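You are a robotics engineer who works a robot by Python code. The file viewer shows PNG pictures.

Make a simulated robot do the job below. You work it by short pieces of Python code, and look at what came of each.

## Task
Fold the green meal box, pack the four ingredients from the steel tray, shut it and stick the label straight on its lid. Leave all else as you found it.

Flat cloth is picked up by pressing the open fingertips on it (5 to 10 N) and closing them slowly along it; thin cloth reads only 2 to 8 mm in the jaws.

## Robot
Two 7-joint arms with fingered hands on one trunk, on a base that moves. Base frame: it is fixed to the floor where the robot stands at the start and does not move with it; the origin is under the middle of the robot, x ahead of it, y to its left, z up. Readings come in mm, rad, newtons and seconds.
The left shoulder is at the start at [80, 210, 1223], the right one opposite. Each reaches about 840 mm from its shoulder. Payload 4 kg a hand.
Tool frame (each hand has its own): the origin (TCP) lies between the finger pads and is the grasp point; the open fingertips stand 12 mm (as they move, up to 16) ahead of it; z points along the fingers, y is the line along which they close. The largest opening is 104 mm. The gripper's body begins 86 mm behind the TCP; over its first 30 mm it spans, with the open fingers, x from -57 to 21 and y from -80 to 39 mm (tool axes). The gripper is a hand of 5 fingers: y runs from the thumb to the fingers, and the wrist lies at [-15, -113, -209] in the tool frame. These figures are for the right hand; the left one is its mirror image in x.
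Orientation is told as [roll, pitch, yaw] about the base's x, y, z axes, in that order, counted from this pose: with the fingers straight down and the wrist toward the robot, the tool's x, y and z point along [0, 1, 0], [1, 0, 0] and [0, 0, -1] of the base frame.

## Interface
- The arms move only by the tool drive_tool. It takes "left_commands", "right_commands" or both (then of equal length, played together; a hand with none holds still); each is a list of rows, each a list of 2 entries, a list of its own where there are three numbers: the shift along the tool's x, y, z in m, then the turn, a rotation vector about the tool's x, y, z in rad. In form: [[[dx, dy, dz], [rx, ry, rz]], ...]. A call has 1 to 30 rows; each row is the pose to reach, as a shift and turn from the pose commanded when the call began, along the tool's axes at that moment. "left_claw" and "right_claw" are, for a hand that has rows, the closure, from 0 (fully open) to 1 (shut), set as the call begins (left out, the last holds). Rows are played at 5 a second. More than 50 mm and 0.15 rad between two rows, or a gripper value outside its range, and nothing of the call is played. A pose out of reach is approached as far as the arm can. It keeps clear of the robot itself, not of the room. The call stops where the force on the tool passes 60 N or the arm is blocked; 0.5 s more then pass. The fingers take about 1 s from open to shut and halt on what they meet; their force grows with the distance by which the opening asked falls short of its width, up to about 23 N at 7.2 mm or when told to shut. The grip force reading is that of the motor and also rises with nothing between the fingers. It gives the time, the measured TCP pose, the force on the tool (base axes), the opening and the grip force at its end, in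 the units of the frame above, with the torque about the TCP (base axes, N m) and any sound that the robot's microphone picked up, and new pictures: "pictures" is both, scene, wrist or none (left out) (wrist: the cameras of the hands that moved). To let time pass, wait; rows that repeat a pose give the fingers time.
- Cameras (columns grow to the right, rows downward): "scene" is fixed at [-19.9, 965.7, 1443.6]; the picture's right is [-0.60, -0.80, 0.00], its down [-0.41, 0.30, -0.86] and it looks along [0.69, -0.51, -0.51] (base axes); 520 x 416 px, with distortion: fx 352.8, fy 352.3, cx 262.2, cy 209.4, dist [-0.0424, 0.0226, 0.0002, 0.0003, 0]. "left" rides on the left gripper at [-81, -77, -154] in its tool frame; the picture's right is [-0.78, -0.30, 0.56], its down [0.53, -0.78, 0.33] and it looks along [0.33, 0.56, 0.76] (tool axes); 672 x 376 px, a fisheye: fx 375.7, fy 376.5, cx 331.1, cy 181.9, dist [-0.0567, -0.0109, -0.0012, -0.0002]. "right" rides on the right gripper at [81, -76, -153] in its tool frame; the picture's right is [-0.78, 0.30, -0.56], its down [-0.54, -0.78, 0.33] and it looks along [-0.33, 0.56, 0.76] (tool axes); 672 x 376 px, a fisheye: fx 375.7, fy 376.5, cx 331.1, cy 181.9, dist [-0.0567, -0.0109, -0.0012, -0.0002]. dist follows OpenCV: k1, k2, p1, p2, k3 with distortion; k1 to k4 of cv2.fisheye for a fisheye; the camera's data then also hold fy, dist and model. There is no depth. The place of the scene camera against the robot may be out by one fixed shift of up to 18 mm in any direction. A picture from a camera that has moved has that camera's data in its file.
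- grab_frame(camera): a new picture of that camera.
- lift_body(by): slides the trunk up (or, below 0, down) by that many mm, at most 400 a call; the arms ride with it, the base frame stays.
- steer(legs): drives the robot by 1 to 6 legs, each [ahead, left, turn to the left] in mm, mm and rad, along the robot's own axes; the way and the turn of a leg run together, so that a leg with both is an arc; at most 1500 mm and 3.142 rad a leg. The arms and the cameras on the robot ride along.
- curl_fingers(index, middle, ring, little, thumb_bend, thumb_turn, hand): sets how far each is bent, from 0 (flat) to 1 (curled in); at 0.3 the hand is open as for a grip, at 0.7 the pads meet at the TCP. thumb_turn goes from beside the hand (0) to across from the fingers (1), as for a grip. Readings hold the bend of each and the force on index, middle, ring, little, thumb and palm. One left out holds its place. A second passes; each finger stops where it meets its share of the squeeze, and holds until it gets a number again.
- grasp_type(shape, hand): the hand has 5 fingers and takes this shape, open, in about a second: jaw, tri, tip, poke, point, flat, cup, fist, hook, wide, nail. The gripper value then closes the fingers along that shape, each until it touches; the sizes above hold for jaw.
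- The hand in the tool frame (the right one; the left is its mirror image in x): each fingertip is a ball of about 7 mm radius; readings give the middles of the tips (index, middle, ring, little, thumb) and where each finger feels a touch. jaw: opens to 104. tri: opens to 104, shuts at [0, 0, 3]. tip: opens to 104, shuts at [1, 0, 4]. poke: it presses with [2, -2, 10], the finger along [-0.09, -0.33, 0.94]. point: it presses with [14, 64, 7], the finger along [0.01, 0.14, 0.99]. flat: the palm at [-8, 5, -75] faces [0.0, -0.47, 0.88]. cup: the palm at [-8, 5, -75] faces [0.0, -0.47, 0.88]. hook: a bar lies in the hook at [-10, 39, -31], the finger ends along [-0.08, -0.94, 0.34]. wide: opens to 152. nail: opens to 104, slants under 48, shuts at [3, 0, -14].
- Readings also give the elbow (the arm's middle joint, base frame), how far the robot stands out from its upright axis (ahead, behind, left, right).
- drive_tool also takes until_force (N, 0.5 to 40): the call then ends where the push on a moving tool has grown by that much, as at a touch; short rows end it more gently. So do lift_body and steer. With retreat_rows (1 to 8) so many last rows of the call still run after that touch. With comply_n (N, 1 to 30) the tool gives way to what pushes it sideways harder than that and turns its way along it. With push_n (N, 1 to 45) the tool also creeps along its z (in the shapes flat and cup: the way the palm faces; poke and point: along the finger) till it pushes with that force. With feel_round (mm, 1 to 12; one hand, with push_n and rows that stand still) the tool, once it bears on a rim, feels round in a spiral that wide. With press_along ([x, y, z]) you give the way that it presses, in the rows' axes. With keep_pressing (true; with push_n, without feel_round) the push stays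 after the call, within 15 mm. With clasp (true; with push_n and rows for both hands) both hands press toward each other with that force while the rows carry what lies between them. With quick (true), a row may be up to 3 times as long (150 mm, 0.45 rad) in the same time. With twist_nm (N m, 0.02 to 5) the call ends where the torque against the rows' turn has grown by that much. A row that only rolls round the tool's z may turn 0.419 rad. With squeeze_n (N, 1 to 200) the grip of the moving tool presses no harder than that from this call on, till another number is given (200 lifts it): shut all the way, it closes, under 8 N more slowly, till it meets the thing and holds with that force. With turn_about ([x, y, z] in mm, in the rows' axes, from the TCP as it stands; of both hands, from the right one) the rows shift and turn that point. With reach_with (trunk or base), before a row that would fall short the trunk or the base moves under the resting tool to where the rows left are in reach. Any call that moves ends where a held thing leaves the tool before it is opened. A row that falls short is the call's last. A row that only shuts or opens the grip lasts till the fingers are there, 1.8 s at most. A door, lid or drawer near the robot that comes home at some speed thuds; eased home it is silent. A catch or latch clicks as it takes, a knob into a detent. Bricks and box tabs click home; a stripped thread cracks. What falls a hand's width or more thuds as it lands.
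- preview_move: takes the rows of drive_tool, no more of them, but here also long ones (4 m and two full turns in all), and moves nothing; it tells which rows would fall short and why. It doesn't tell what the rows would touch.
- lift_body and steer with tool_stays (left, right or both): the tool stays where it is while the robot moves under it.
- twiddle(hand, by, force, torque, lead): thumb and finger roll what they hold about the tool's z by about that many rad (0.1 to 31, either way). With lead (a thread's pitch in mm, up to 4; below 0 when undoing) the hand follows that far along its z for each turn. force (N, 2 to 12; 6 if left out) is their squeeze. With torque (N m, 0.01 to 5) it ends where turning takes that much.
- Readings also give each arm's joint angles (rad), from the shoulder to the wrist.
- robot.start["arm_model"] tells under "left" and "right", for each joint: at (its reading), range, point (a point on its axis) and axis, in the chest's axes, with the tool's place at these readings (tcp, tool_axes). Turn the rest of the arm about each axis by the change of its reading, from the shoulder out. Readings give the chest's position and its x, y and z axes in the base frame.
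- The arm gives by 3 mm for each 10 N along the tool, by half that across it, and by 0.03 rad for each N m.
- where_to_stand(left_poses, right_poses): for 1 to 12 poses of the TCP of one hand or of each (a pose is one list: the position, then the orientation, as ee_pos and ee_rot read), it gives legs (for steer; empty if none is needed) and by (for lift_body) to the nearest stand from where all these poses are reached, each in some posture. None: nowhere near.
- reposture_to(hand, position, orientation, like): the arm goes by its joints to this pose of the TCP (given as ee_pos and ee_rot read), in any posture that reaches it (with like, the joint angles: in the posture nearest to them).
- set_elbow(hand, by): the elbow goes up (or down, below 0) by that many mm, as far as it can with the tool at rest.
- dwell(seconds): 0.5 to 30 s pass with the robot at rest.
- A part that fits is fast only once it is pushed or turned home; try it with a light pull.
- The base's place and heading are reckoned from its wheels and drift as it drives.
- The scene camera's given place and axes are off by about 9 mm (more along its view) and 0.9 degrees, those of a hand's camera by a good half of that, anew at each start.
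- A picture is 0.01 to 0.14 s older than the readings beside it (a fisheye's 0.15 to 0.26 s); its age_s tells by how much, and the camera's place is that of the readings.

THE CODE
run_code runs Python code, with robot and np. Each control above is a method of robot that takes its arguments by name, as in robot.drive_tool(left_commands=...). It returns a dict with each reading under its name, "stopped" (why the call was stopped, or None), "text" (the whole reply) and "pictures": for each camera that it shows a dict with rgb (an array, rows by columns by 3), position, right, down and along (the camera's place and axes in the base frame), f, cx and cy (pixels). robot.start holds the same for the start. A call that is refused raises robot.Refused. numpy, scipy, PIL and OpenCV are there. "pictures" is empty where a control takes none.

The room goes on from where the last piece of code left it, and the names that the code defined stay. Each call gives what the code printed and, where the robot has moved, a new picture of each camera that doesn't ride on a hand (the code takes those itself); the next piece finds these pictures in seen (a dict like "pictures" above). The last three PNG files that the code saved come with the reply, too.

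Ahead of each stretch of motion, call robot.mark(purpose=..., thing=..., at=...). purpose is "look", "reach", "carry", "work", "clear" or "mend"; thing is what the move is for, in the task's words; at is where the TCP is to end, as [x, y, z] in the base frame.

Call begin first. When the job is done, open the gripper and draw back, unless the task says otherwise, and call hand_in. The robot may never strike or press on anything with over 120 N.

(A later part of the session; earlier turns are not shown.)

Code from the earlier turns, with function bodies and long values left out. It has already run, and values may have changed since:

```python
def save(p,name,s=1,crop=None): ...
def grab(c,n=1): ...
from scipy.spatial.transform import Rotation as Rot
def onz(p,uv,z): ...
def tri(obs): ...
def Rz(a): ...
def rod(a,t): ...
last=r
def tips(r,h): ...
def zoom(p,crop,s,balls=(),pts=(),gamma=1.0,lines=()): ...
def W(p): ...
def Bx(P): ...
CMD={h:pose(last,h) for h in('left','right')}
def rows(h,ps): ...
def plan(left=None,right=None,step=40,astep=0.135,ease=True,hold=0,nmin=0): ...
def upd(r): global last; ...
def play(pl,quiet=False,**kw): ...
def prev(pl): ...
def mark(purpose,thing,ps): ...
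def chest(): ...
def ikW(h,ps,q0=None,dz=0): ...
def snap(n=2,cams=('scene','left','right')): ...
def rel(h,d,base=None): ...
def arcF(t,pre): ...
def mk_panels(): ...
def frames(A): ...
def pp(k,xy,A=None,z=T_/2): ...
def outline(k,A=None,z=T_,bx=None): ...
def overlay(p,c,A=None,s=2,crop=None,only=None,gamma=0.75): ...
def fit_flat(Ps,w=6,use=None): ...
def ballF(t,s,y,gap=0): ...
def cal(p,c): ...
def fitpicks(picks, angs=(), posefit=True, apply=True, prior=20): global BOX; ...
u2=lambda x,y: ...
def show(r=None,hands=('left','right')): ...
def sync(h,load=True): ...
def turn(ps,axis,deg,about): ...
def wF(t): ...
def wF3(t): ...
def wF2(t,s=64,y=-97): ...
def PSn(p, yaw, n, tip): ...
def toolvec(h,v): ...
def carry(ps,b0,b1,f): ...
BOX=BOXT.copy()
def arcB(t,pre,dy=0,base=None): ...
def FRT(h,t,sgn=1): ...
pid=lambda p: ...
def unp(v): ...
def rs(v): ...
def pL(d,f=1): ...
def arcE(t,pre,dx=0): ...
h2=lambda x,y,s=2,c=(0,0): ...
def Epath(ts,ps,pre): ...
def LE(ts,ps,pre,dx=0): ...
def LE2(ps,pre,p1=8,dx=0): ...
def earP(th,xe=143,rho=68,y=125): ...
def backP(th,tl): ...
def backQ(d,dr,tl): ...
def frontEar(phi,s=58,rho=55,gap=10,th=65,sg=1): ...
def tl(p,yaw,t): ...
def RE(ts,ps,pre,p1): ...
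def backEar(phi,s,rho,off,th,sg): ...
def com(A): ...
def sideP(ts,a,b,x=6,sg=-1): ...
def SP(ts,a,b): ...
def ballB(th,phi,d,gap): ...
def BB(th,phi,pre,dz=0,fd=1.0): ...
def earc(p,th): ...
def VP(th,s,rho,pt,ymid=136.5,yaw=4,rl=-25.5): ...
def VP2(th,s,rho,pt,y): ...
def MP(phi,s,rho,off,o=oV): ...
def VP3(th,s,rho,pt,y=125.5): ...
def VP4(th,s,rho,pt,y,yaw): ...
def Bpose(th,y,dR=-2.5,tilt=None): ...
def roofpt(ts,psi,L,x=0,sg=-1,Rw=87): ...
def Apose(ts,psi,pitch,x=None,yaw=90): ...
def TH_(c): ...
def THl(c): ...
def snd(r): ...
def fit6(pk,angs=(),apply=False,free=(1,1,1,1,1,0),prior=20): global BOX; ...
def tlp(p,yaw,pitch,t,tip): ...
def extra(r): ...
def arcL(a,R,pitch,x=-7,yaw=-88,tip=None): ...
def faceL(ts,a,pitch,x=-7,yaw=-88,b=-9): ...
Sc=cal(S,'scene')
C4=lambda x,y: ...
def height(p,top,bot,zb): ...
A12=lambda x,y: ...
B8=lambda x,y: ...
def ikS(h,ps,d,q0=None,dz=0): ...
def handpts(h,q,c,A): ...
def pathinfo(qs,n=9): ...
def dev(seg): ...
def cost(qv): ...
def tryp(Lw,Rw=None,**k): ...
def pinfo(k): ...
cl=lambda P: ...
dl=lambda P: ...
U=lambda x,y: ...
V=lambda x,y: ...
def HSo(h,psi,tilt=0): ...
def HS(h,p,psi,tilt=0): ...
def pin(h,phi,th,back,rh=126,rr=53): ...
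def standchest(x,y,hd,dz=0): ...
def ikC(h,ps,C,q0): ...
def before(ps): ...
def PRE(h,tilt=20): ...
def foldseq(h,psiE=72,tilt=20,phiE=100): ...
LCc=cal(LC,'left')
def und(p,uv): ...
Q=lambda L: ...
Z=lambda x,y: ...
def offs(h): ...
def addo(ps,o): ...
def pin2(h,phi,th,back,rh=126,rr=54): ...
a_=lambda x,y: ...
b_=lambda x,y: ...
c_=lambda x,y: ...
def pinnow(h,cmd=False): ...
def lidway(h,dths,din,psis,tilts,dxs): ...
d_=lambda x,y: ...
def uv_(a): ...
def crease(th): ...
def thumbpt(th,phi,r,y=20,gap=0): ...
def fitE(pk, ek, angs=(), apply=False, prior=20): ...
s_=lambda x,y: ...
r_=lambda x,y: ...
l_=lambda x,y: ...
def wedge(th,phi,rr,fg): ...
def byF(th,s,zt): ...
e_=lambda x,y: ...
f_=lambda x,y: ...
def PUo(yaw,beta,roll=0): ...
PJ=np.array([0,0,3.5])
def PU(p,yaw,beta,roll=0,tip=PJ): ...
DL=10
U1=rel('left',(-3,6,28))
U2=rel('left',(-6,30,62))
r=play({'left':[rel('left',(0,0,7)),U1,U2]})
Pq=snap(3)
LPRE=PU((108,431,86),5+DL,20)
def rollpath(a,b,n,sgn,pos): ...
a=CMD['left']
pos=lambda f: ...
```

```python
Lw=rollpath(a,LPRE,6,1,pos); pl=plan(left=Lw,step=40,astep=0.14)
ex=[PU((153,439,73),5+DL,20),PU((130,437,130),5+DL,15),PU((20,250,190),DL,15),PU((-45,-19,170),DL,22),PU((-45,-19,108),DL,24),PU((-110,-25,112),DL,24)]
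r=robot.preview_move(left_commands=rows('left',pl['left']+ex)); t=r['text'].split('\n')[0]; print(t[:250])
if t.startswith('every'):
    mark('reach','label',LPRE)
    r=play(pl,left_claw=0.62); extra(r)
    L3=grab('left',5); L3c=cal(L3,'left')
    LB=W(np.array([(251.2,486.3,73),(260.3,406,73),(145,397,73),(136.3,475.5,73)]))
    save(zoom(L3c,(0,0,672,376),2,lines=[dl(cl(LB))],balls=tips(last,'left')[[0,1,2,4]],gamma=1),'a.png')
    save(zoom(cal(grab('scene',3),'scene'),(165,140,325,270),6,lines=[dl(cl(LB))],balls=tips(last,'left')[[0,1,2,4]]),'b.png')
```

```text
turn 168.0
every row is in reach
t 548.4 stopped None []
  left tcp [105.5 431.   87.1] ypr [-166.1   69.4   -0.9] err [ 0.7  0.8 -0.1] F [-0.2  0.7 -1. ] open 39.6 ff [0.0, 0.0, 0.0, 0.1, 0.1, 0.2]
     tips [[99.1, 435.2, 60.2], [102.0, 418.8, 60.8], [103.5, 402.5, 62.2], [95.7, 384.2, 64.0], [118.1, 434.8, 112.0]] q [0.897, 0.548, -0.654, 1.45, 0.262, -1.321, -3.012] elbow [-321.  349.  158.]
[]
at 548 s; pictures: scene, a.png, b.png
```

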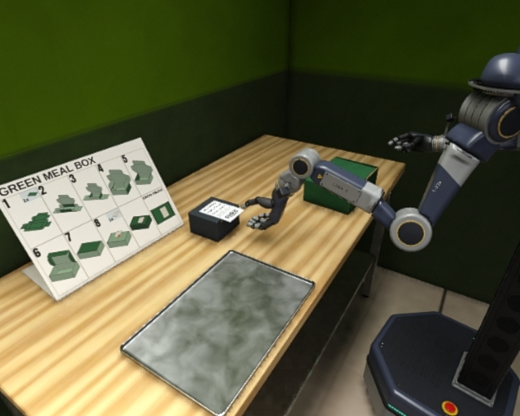

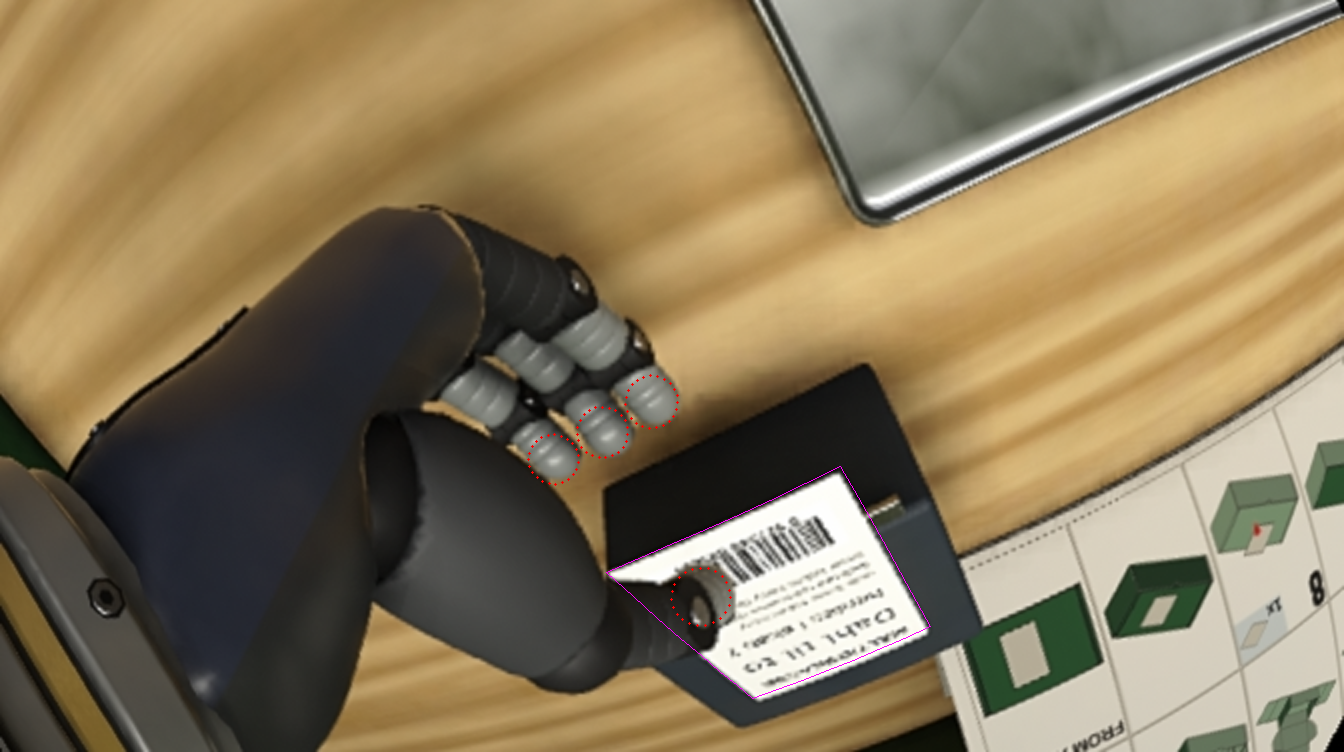

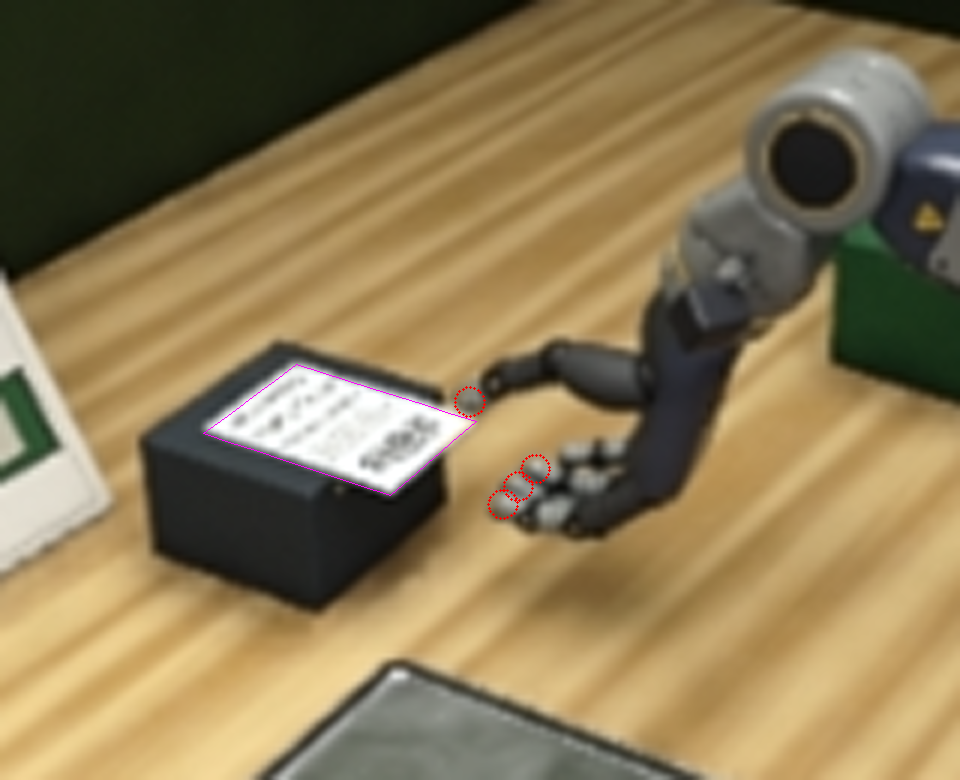

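```python
for k,(u,v) in {'near-left':((838,472),(770,527)),'near-right':((608,575),(970,352)),'far-left':((929,628),(330,372)),'far-right':((756,700),(548,212))}.items():
    X,e=tri([(L3c,h2(*u)),(Sc,e_(*v))]); print(k,Bx(X).round(1),e)
o=offs('left')
GL=PU((155,440.5,72.5),5.3+DL,15)
pl=plan(left=[addo(PU((132,436,76),5.3+DL,17),o),addo(GL,o)],step=14); r=prev(pl)
if r['text'].startswith('every'):
    mark('reach','label',GL)
    r=play(pl,left_claw=0.72,until_force=3); extra(r)
    L3=grab('left',3); L3c=cal(L3,'left')
    save(zoom(L3c,(230,130,560,376),4,lines=[dl(cl(LB))],balls=tips(last,'left')[[0,1,2,4]],gamma=1),'a.png')
    save(zoom(cal(grab('scene',3),'scene'),(180,170,280,250),10,lines=[dl(cl(LB))],balls=tips(last,'left')[[0,1,2,4]]),'b.png')
```

```text
near-left [138.2 474.3  72.1] [0.8, 0.8]
near-right [144.9 397.8  74.1] [0.4, 0.4]
far-left [253.  485.4  73.6] [0.7, 0.7]
far-right [260.  407.3  75.3] [0.7, 0.7]
5 rows: every row is in reach
t 550.9 stopped None []
  left tcp [151.  438.6  74.9] ypr [-165.    74.7   -0.3] err [-0.1 -0.1  1.4] F [ 0.8 -0.5  0.6] open 30.3 ff [0.0, 0.0, 0.1, 0.1, 0.0, 0.0]
     tips [[147.9, 444.0, 52.1], [151.8, 427.3, 52.2], [152.8, 411.2, 53.6], [144.9, 392.4, 54.6], [158.4, 441.3, 95.7]] q [0.888, 0.639, -0.757, 1.265, 0.297, -1.094, -2.93] elbow [-305.  366.  171.]
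[]
at 551 s; pictures: scene, a.png, b.png
```

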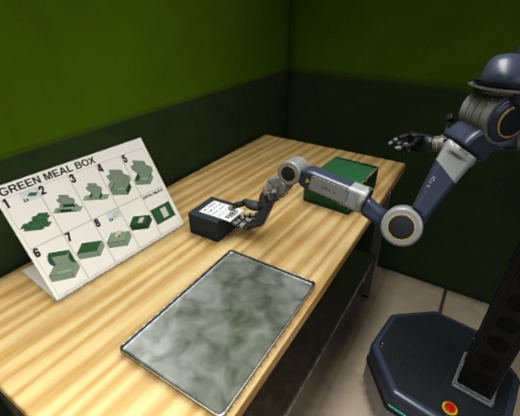

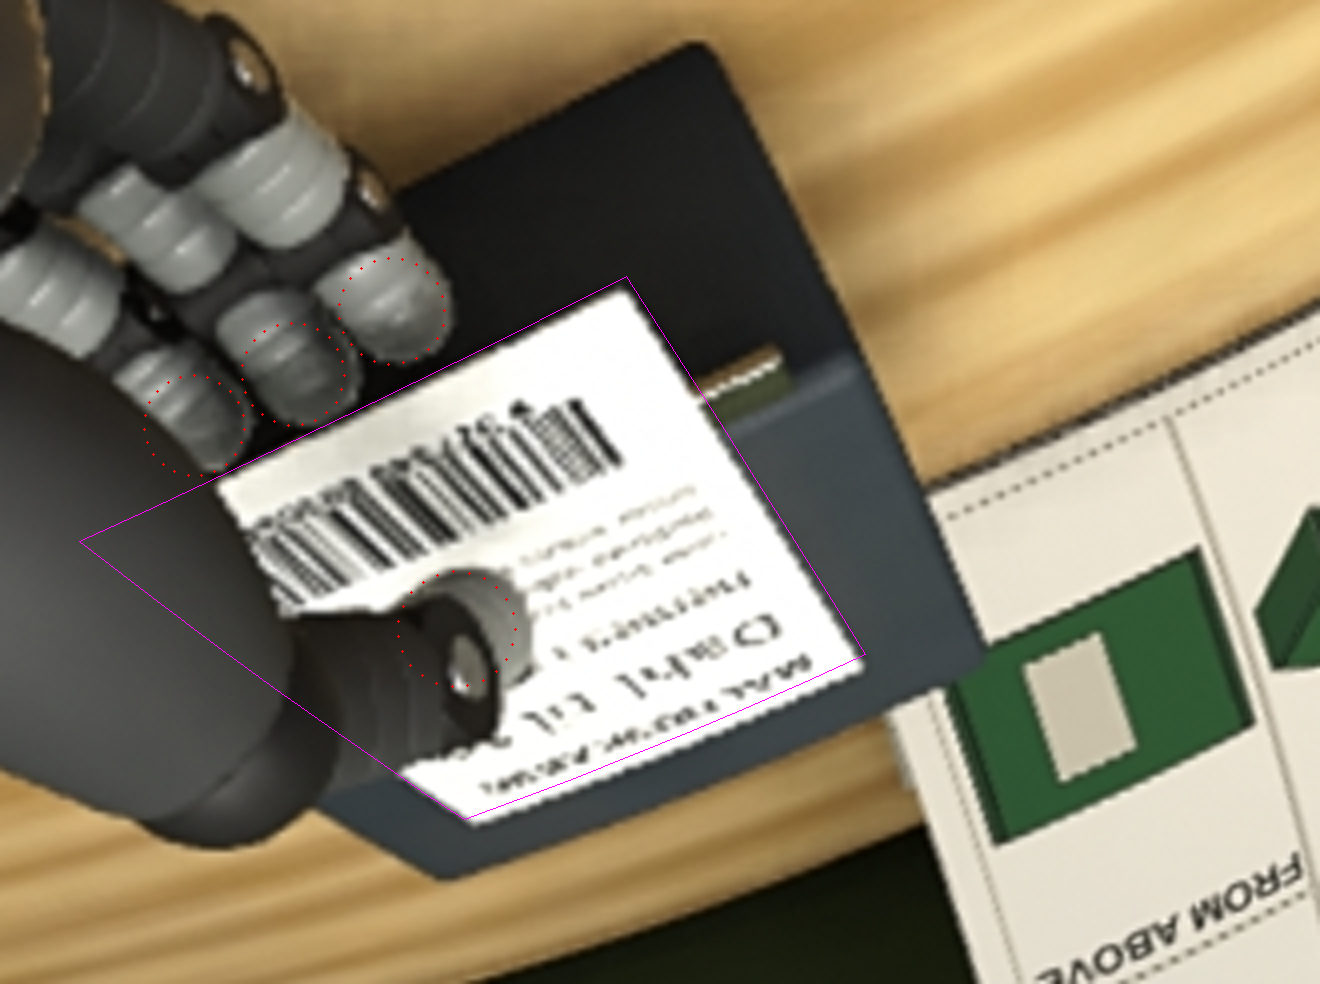

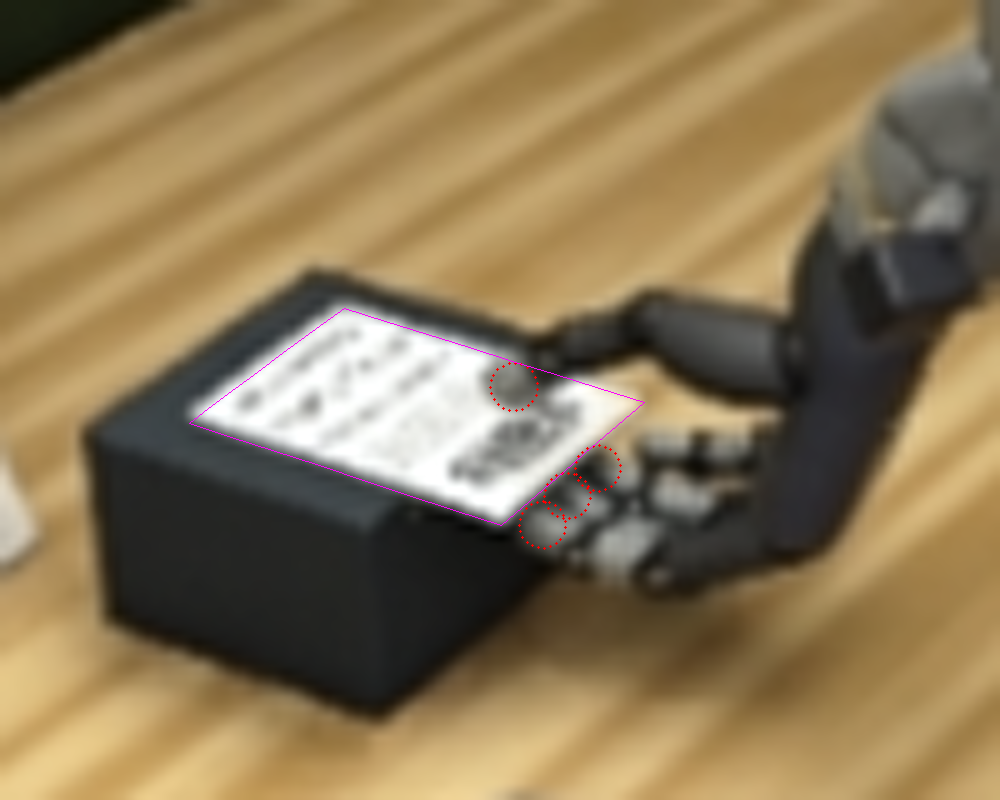

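```python
r=play({'left':[rel('left',(2.5,0.3,0))]*7},left_claw=1.0,squeeze_n=12); extra(r); snd(r)
L3=grab('left',3); L3c=cal(L3,'left')
save(zoom(L3c,(230,130,560,376),4,lines=[dl(cl(LB))],balls=tips(last,'left')[[0,1,2,4]],gamma=1),'a.png')
save(zoom(cal(grab('scene',3),'scene'),(180,170,280,250),10,lines=[dl(cl(LB))]),'b.png')
```

```text
t 553.0 stopped None []
  left tcp [152.6 439.9  74.5] ypr [-166.    74.5   -1.3] err [-1.   0.8  1. ] F [-1.4  1.2  0.6] open 0.0 ff [4.6, 2.9, 8.9, 0.0, 9.1, 0.0]
     tips [[152.8, 445.3, 69.7], [158.7, 430.4, 70.1], [160.2, 413.2, 71.7], [152.4, 395.7, 75.0], [156.6, 441.2, 80.2]] q [0.883, 0.644, -0.757, 1.255, 0.297, -1.093, -2.932] elbow [-305.  368.  173.]
     mean F [-0.45  0.26 -0.13]
   touches left [(0, [152.8, 446.7, 74.3], 'off', [0.1, 1.4, 4.6]), (1, [157.4, 429.3, 75.1], 'off', [-1.3, -1.1, 5.0]), (2, [166.5, 412.1, 71.9], 'off', [6.4, -1.1, 0.2]), (4, [156.9, 440.8, 75.3], 'off', [0.3, -0.4, -4.9])]
[]
[]
at 553 s; pictures: scene, a.png, b.png
```

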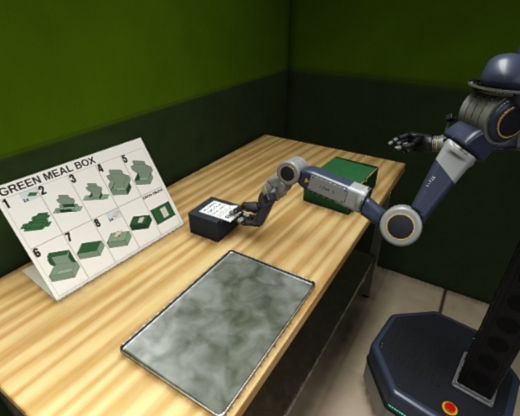

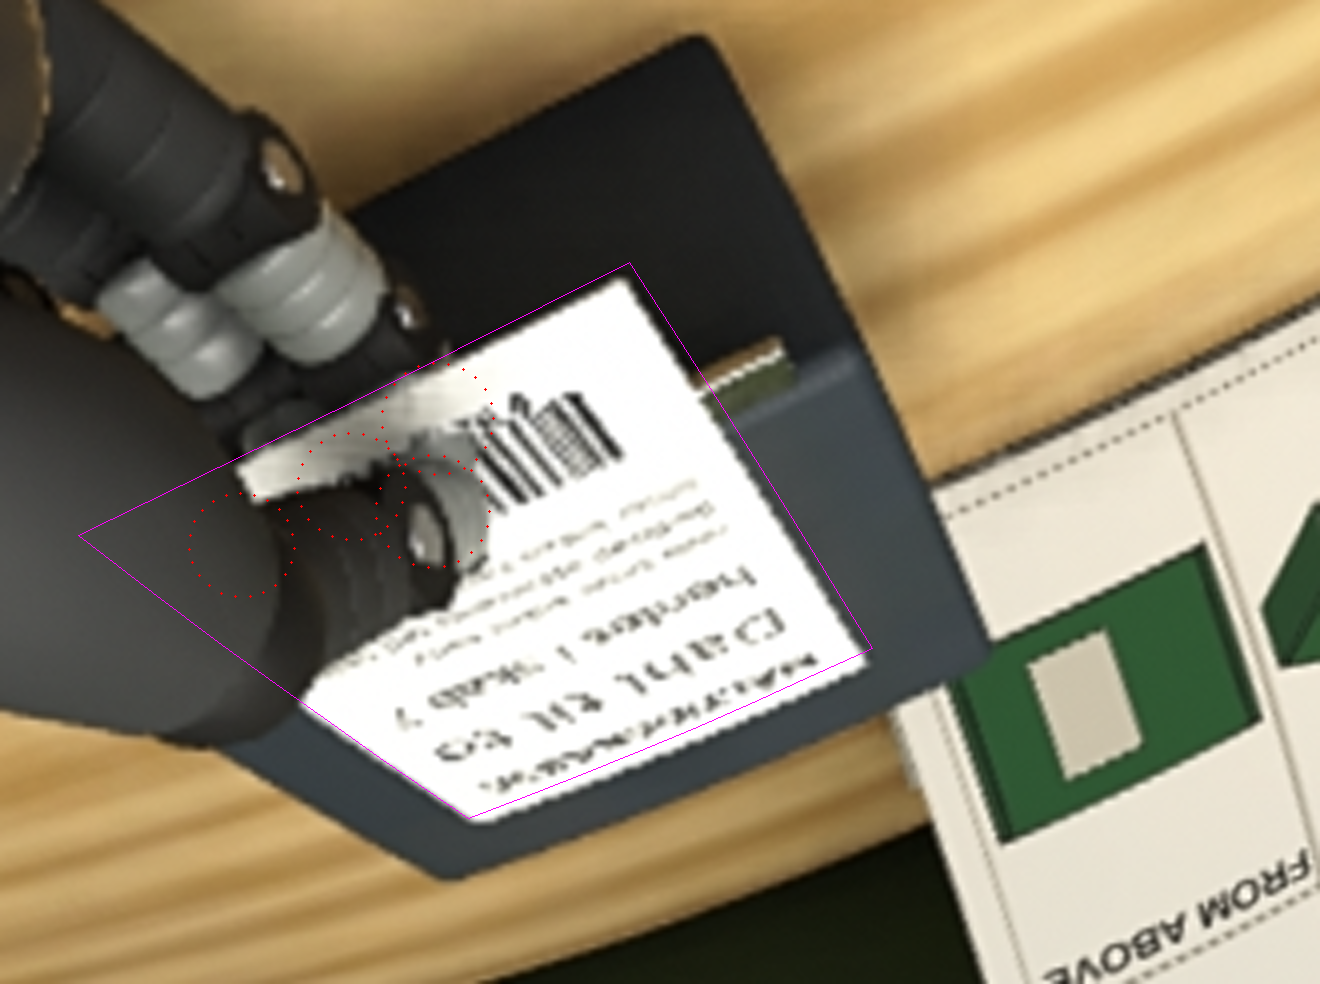

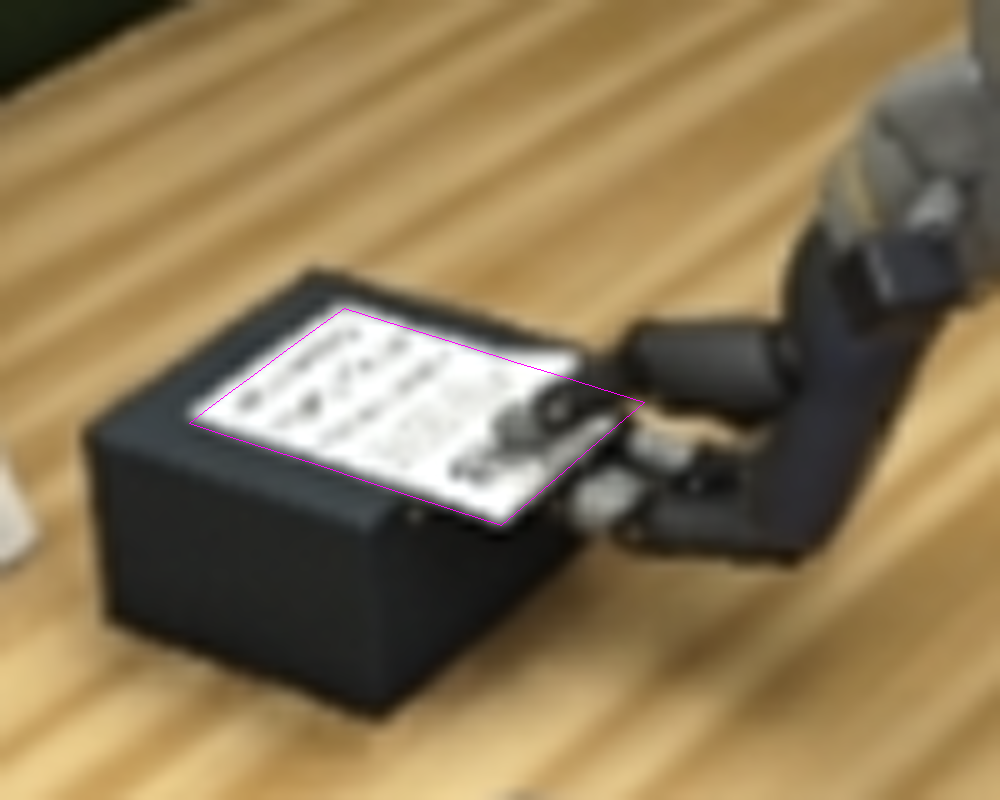

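```python
r=upd(robot.dwell(seconds=0.5)); show(r,('left',)); print(r['left_bend'],r['left_fingertips'])
S4=cal(grab('scene',10),'scene'); save(zoom(S4,(195,190,265,240),16,balls=tips(last,'left')[[0,1,2,4]]),'b.png')
R4=cal(grab('right',4),'right'); save(zoom(R4,(0,100,336,376),4),'a.png')
```

```text
t 553.5 stopped None []
  left tcp [152.7 439.9  74.6] ypr [-166.    74.5   -1.3] err [-0.9  0.8  1.1] F [-2.5  1.1  0.5] open 0.0 ff [4.5, 3.2, 8.8, 0.0, 9.1, 0.0]
     tips [[152.9, 445.3, 69.8], [158.8, 430.4, 70.2], [160.3, 413.2, 71.8], [152.4, 395.7, 75.1], [156.7, 441.1, 80.3]] q [0.883, 0.644, -0.757, 1.257, 0.297, -1.093, -2.932] elbow [-305.  368.  173.]
     mean F [-1.33  0.85  0.04]
   touches left [(0, [153.2, 446.1, 75.4], 'off', [0.3, 0.9, 5.6]), (1, [158.2, 429.7, 74.8], 'off', [-0.5, -0.7, 4.6]), (2, [166.2, 413.1, 71.7], 'off', [5.9, -0.0, -0.0]), (4, [156.5, 440.9, 75.0], 'off', [-0.2, -0.2, -5.3])]
[0.71, 0.71, 0.71, 0.72, 0.69, 1.0] [[-5.1, 4.2, 2.8], [10.8, 3.3, 4.4], [27.8, 2.5, 1.0], [42.6, 2.4, -11.6], [-0.2, -6.6, 2.5]]
at 554 s; pictures: scene, b.png, a.png
```

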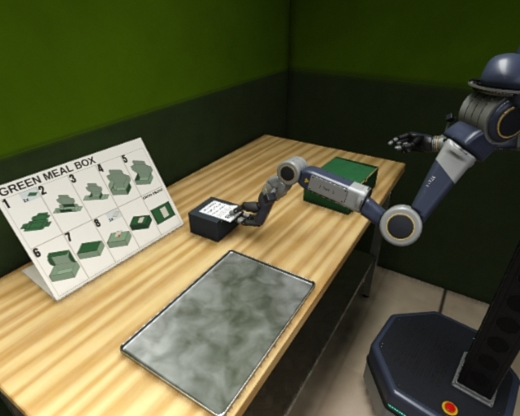

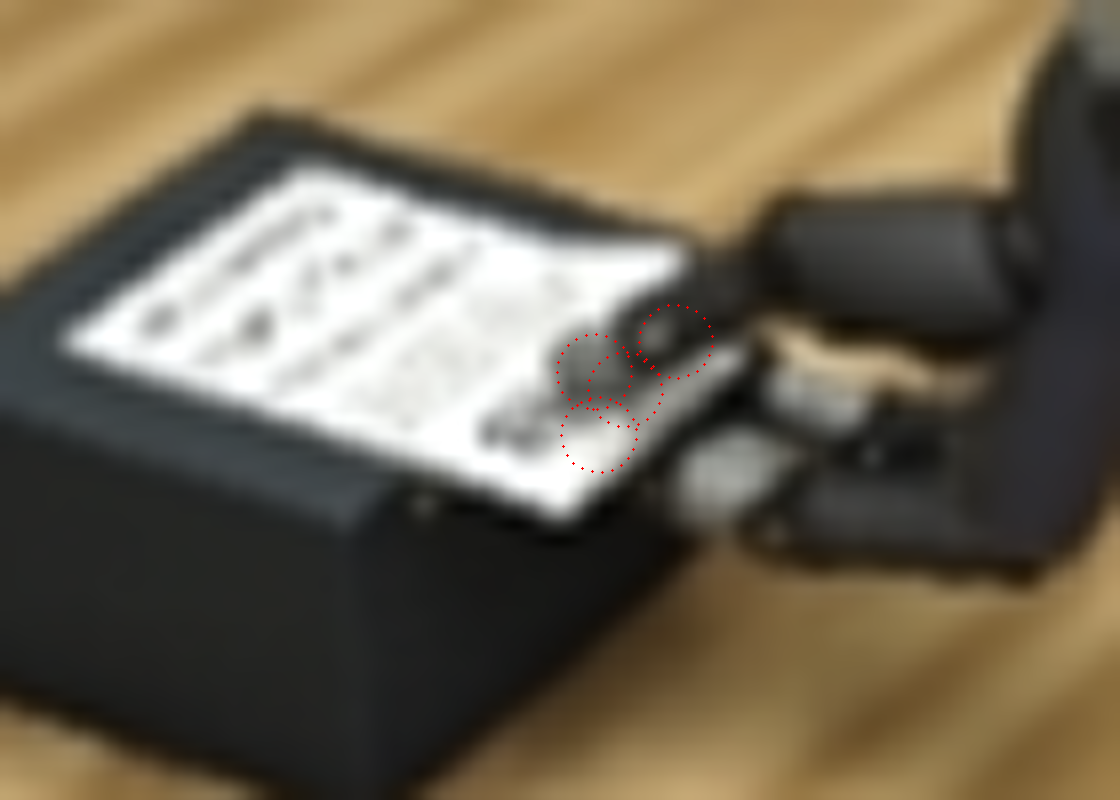

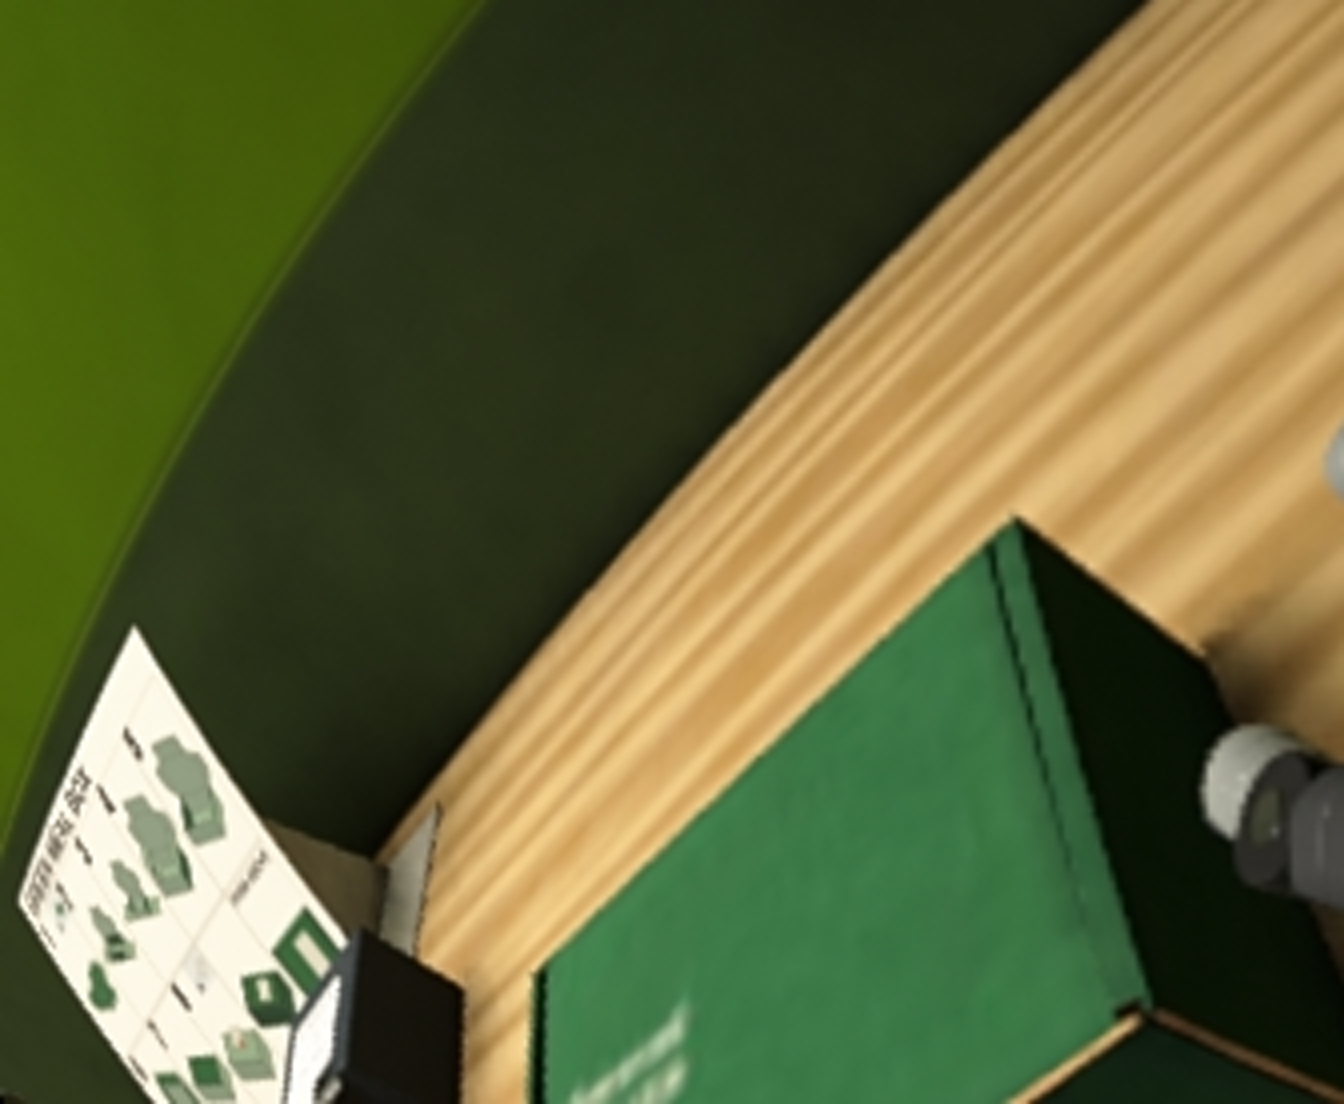

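```python
r=upd(robot.curl_fingers(ring=0.655,little=0.63,hand='left')); show(r,('left',)); print(r['left_bend'],r['left_fingertips'])
S4=cal(grab('scene',5),'scene'); save(zoom(S4,(195,190,265,240),14),'b.png')
L3=grab('left',3); L3c=cal(L3,'left')
save(zoom(L3c,(230,130,560,376),4,balls=tips(last,'left')[[0,1,2,4]],gamma=1),'a.png')
```

```text
t 554.4 stopped None []
  left tcp [154.4 439.7  74.8] ypr [-165.1   74.8   -0.6] err [0.8 0.6 1.3] F [-2.6  2.2 -0.3] open 0.0 ff [5.2, 6.1, 0.0, 0.0, 8.7, 0.0]
     tips [[154.4, 445.5, 70.3], [160.5, 430.2, 70.4], [161.8, 410.9, 66.0], [152.6, 395.2, 70.0], [158.3, 441.0, 80.5]] q [0.88, 0.646, -0.756, 1.257, 0.297, -1.094, -2.927] elbow [-305.  368.  173.]
     mean F [-1.94  1.4   0.21]
   touches left [(0, [154.3, 446.2, 75.6], 'off', [-0.1, 0.7, 5.3]), (1, [162.7, 430.8, 73.0], 'off', [2.2, 0.6, 2.6]), (4, [157.5, 440.2, 74.8], 'off', [-0.9, -0.7, -5.7])]
[0.71, 0.71, 0.67, 0.7, 0.7, 1.0] [[-5.6, 3.9, 2.7], [10.8, 3.3, 4.4], [29.7, 8.6, 1.8], [42.4, 8.1, -11.9], [-0.2, -6.6, 2.5]]
at 554 s; pictures: scene, b.png, a.png
```

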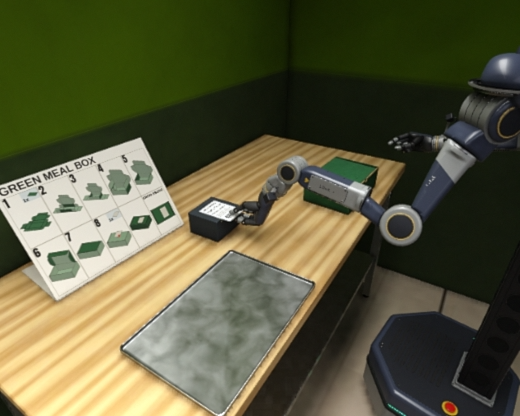

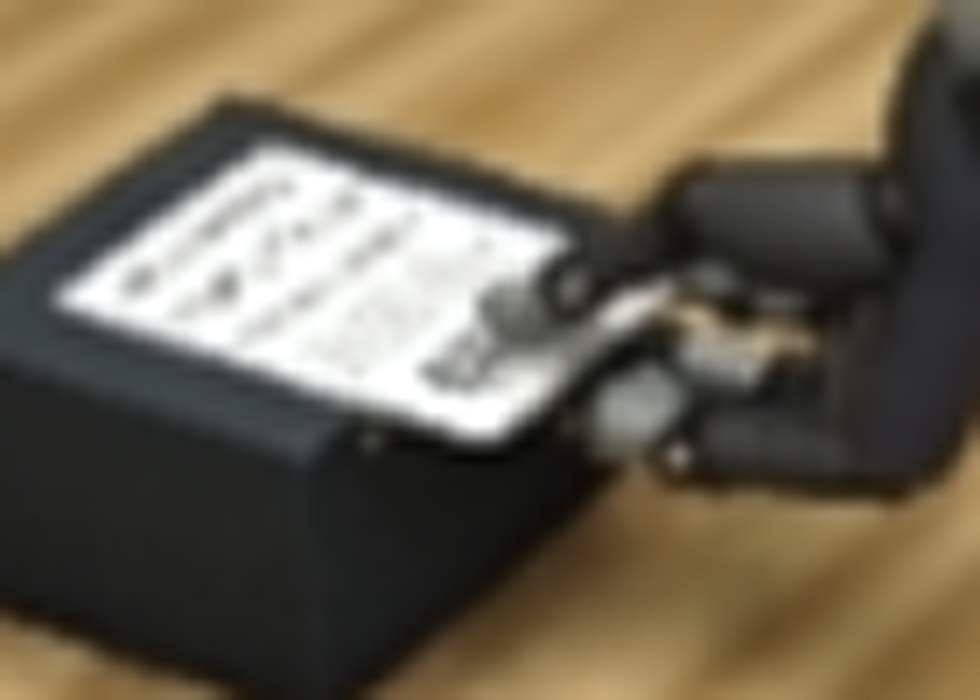

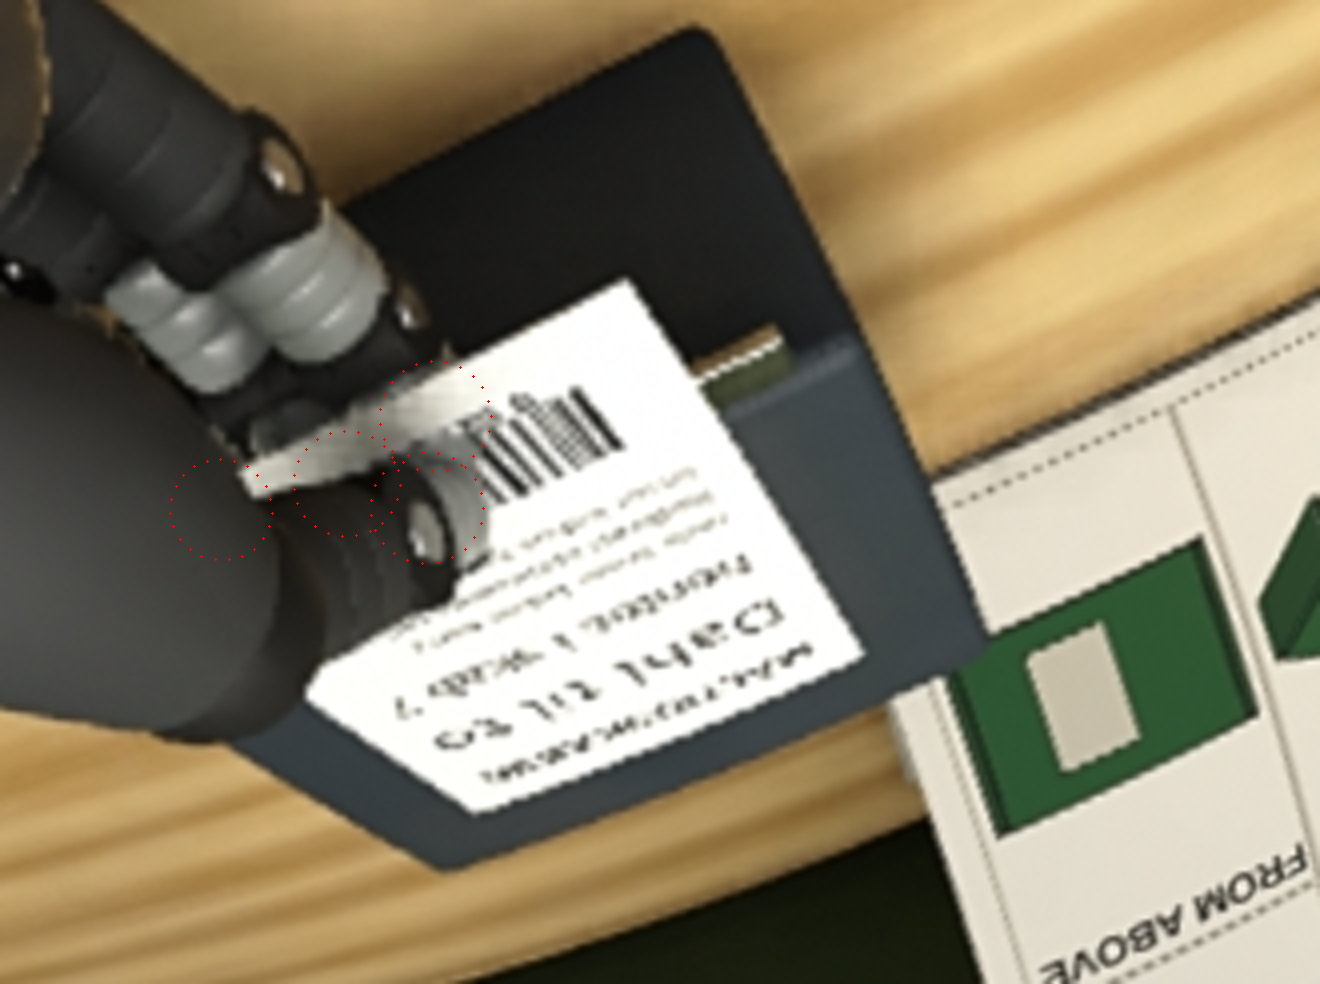

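```python
mark('work','label',rel('left',(4,0,45)))
pl={'left':[rel('left',d) for d in [(-1,0,4),(0,0,10),(1.5,0.1,17),(3,0.3,25)]]}
r=play(pl,until_force=4); extra(r); snd(r)
S4=cal(grab('scene',5),'scene'); save(zoom(S4,(185,175,275,245),12),'b.png')
L3=grab('left',3); L3c=cal(L3,'left')
save(zoom(L3c,(230,90,600,376),3.5,gamma=1),'a.png')
```

```text
t 555.5 stopped stopped in row 3 (left hand): the force on the tool changed by as much as was asked; the commanded pose now lies on the row's line, as far along as the tool got []
  left tcp [152.9 438.6  77.2] ypr [-165.4   74.4   -0.7] err [-0.3 -0.  -0.4] F [-1.3 -0.1 -2.6] open 0.0 ff [6.0, 5.7, 0.0, 0.1, 8.5, 0.1]
     tips [[154.0, 444.7, 72.1], [159.0, 430.2, 69.3], [160.2, 409.8, 68.3], [150.9, 394.1, 72.4], [156.0, 440.2, 82.1]] q [0.88, 0.651, -0.756, 1.262, 0.302, -1.11, -2.927] elbow [-300.  367.  173.]
   touches left [(0, [154.7, 444.1, 75.9], 'off', [0.7, -0.5, 3.8]), (1, [163.4, 428.4, 72.2], 'off', [4.4, -1.8, 2.9]), (4, [155.6, 440.1, 76.9], 'off', [-0.4, -0.1, -5.2])]
["stopped in row 3 (left hand): the force on the tool changed by as much as was asked; the commanded pose now lies on the row's line, as far along as the tool got"]
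[]
at 556 s; pictures: scene, b.png, a.png
```

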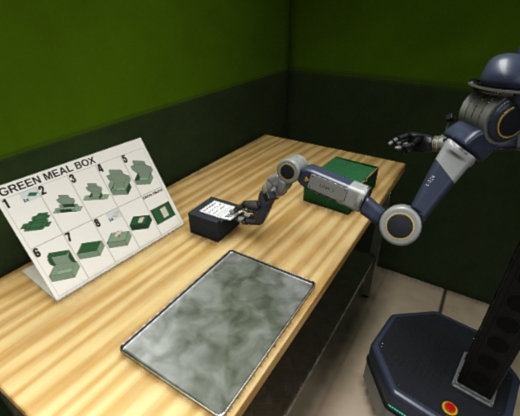

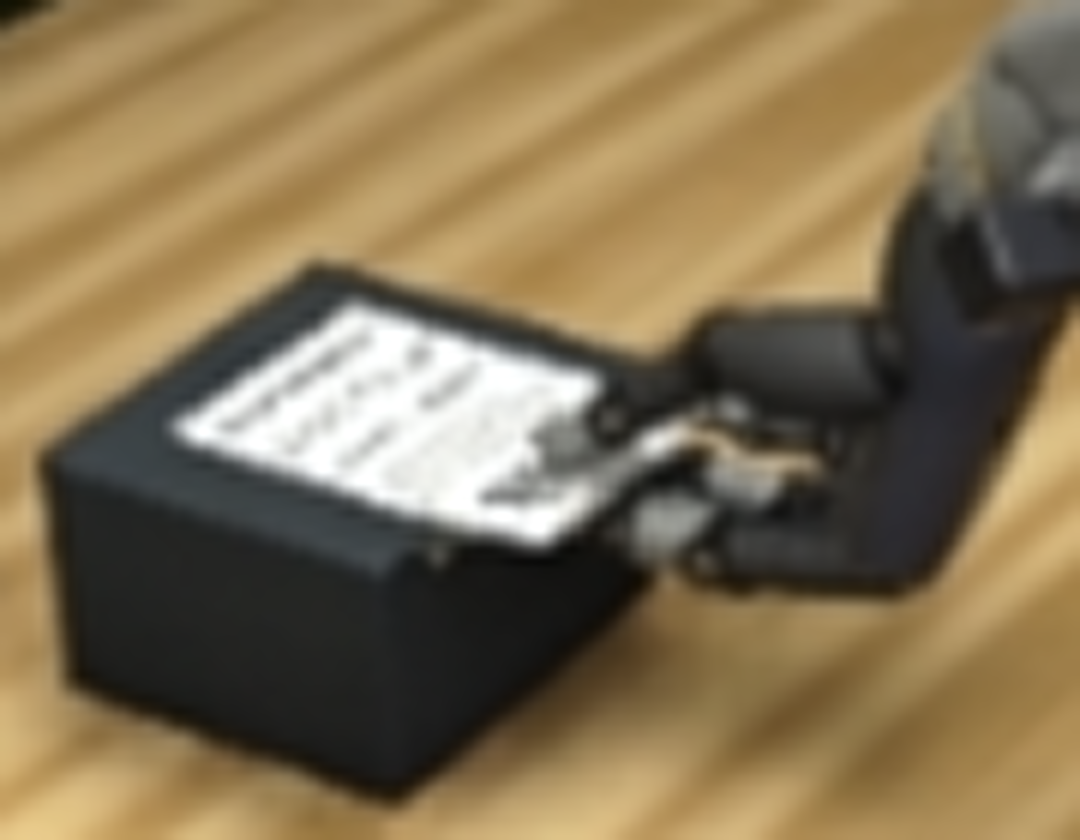

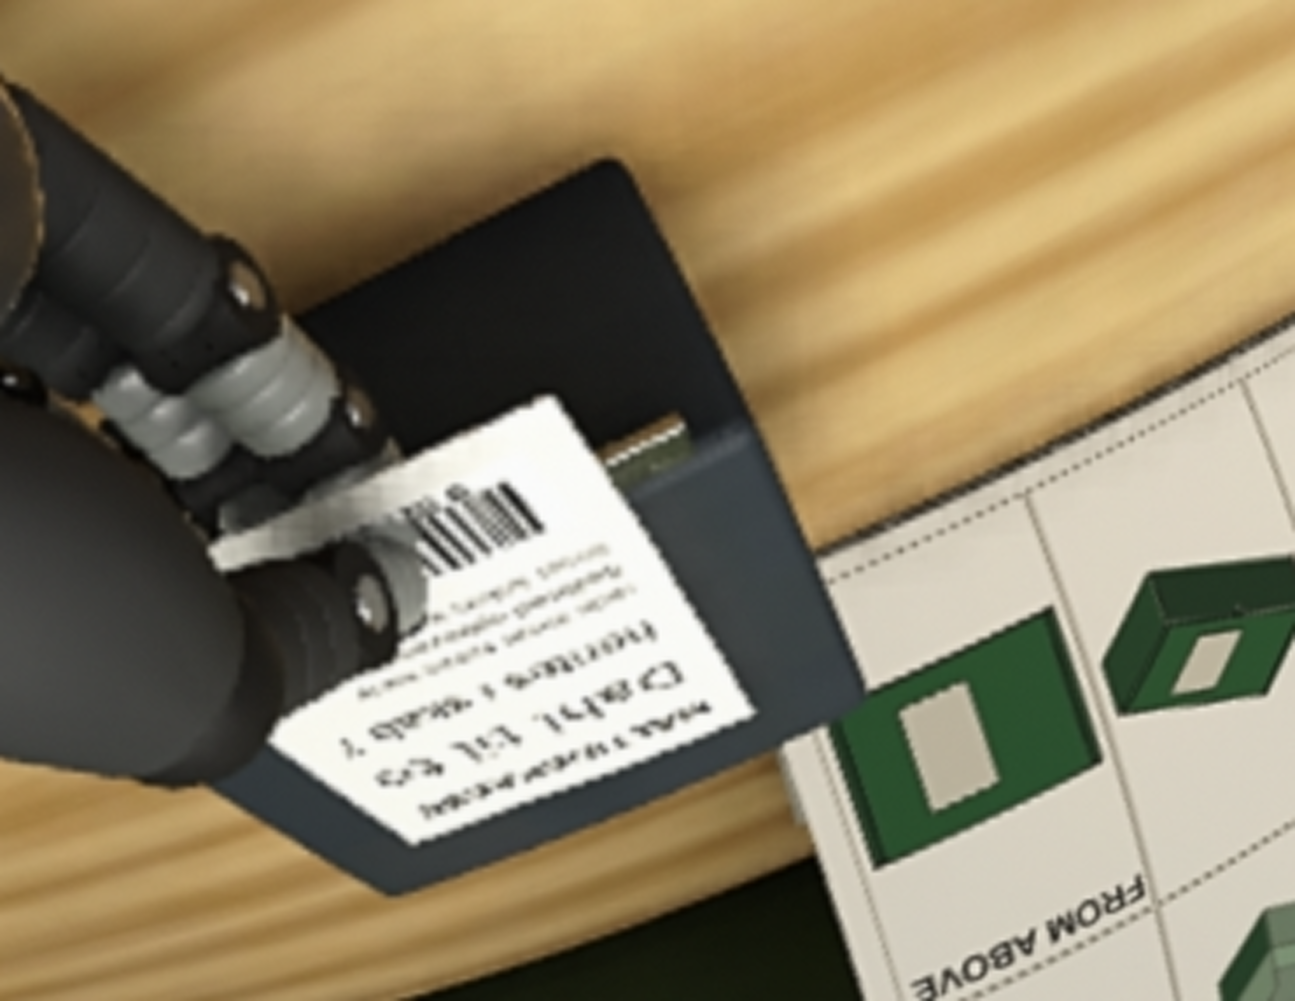

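```python
sync('left',False)
pl={'left':[rel('left',d) for d in [(-2.5,-0.2,0),(-5,-0.5,1),(-6,-0.5,5),(-5.5,-0.5,11)]]}
r=play(pl,until_force=6); extra(r); snd(r)
S4=cal(grab('scene',5),'scene'); save(zoom(S4,(185,175,275,245),12,lines=[dl(cl(LB))]),'b.png')
L3=grab('left',3); L3c=cal(L3,'left')
save(zoom(L3c,(230,90,600,376),3.5,gamma=1),'a.png')
```

```text
t 556.6 stopped stopped in row 3 (left hand): the force on the tool changed by as much as was asked; the commanded pose now lies on the row's line, as far along as the tool got []
  left tcp [151.2 438.5  79.8] ypr [-165.7   74.5   -1. ] err [-0.4  0.1 -0. ] F [-1.8  1.  -0.5] open 0.0 ff [6.0, 5.7, 0.0, 0.1, 9.4, 0.0]
     tips [[152.3, 444.6, 74.7], [156.5, 428.3, 73.9], [158.5, 409.7, 70.9], [148.4, 392.6, 72.3], [154.3, 440.1, 84.7]] q [0.908, 0.658, -0.801, 1.274, 0.314, -1.107, -2.909] elbow [-301.  371.  177.]
   touches left [(0, [152.4, 444.8, 78.5], 'off', [0.2, 0.2, 3.8]), (1, [160.9, 428.5, 76.9], 'off', [4.4, 0.1, 3.0]), (4, [154.2, 438.6, 80.5], 'off', [-0.1, -1.5, -4.1])]
["stopped in row 3 (left hand): the force on the tool changed by as much as was asked; the commanded pose now lies on the row's line, as far along as the tool got"]
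[]
at 557 s; pictures: scene, b.png, a.png
```

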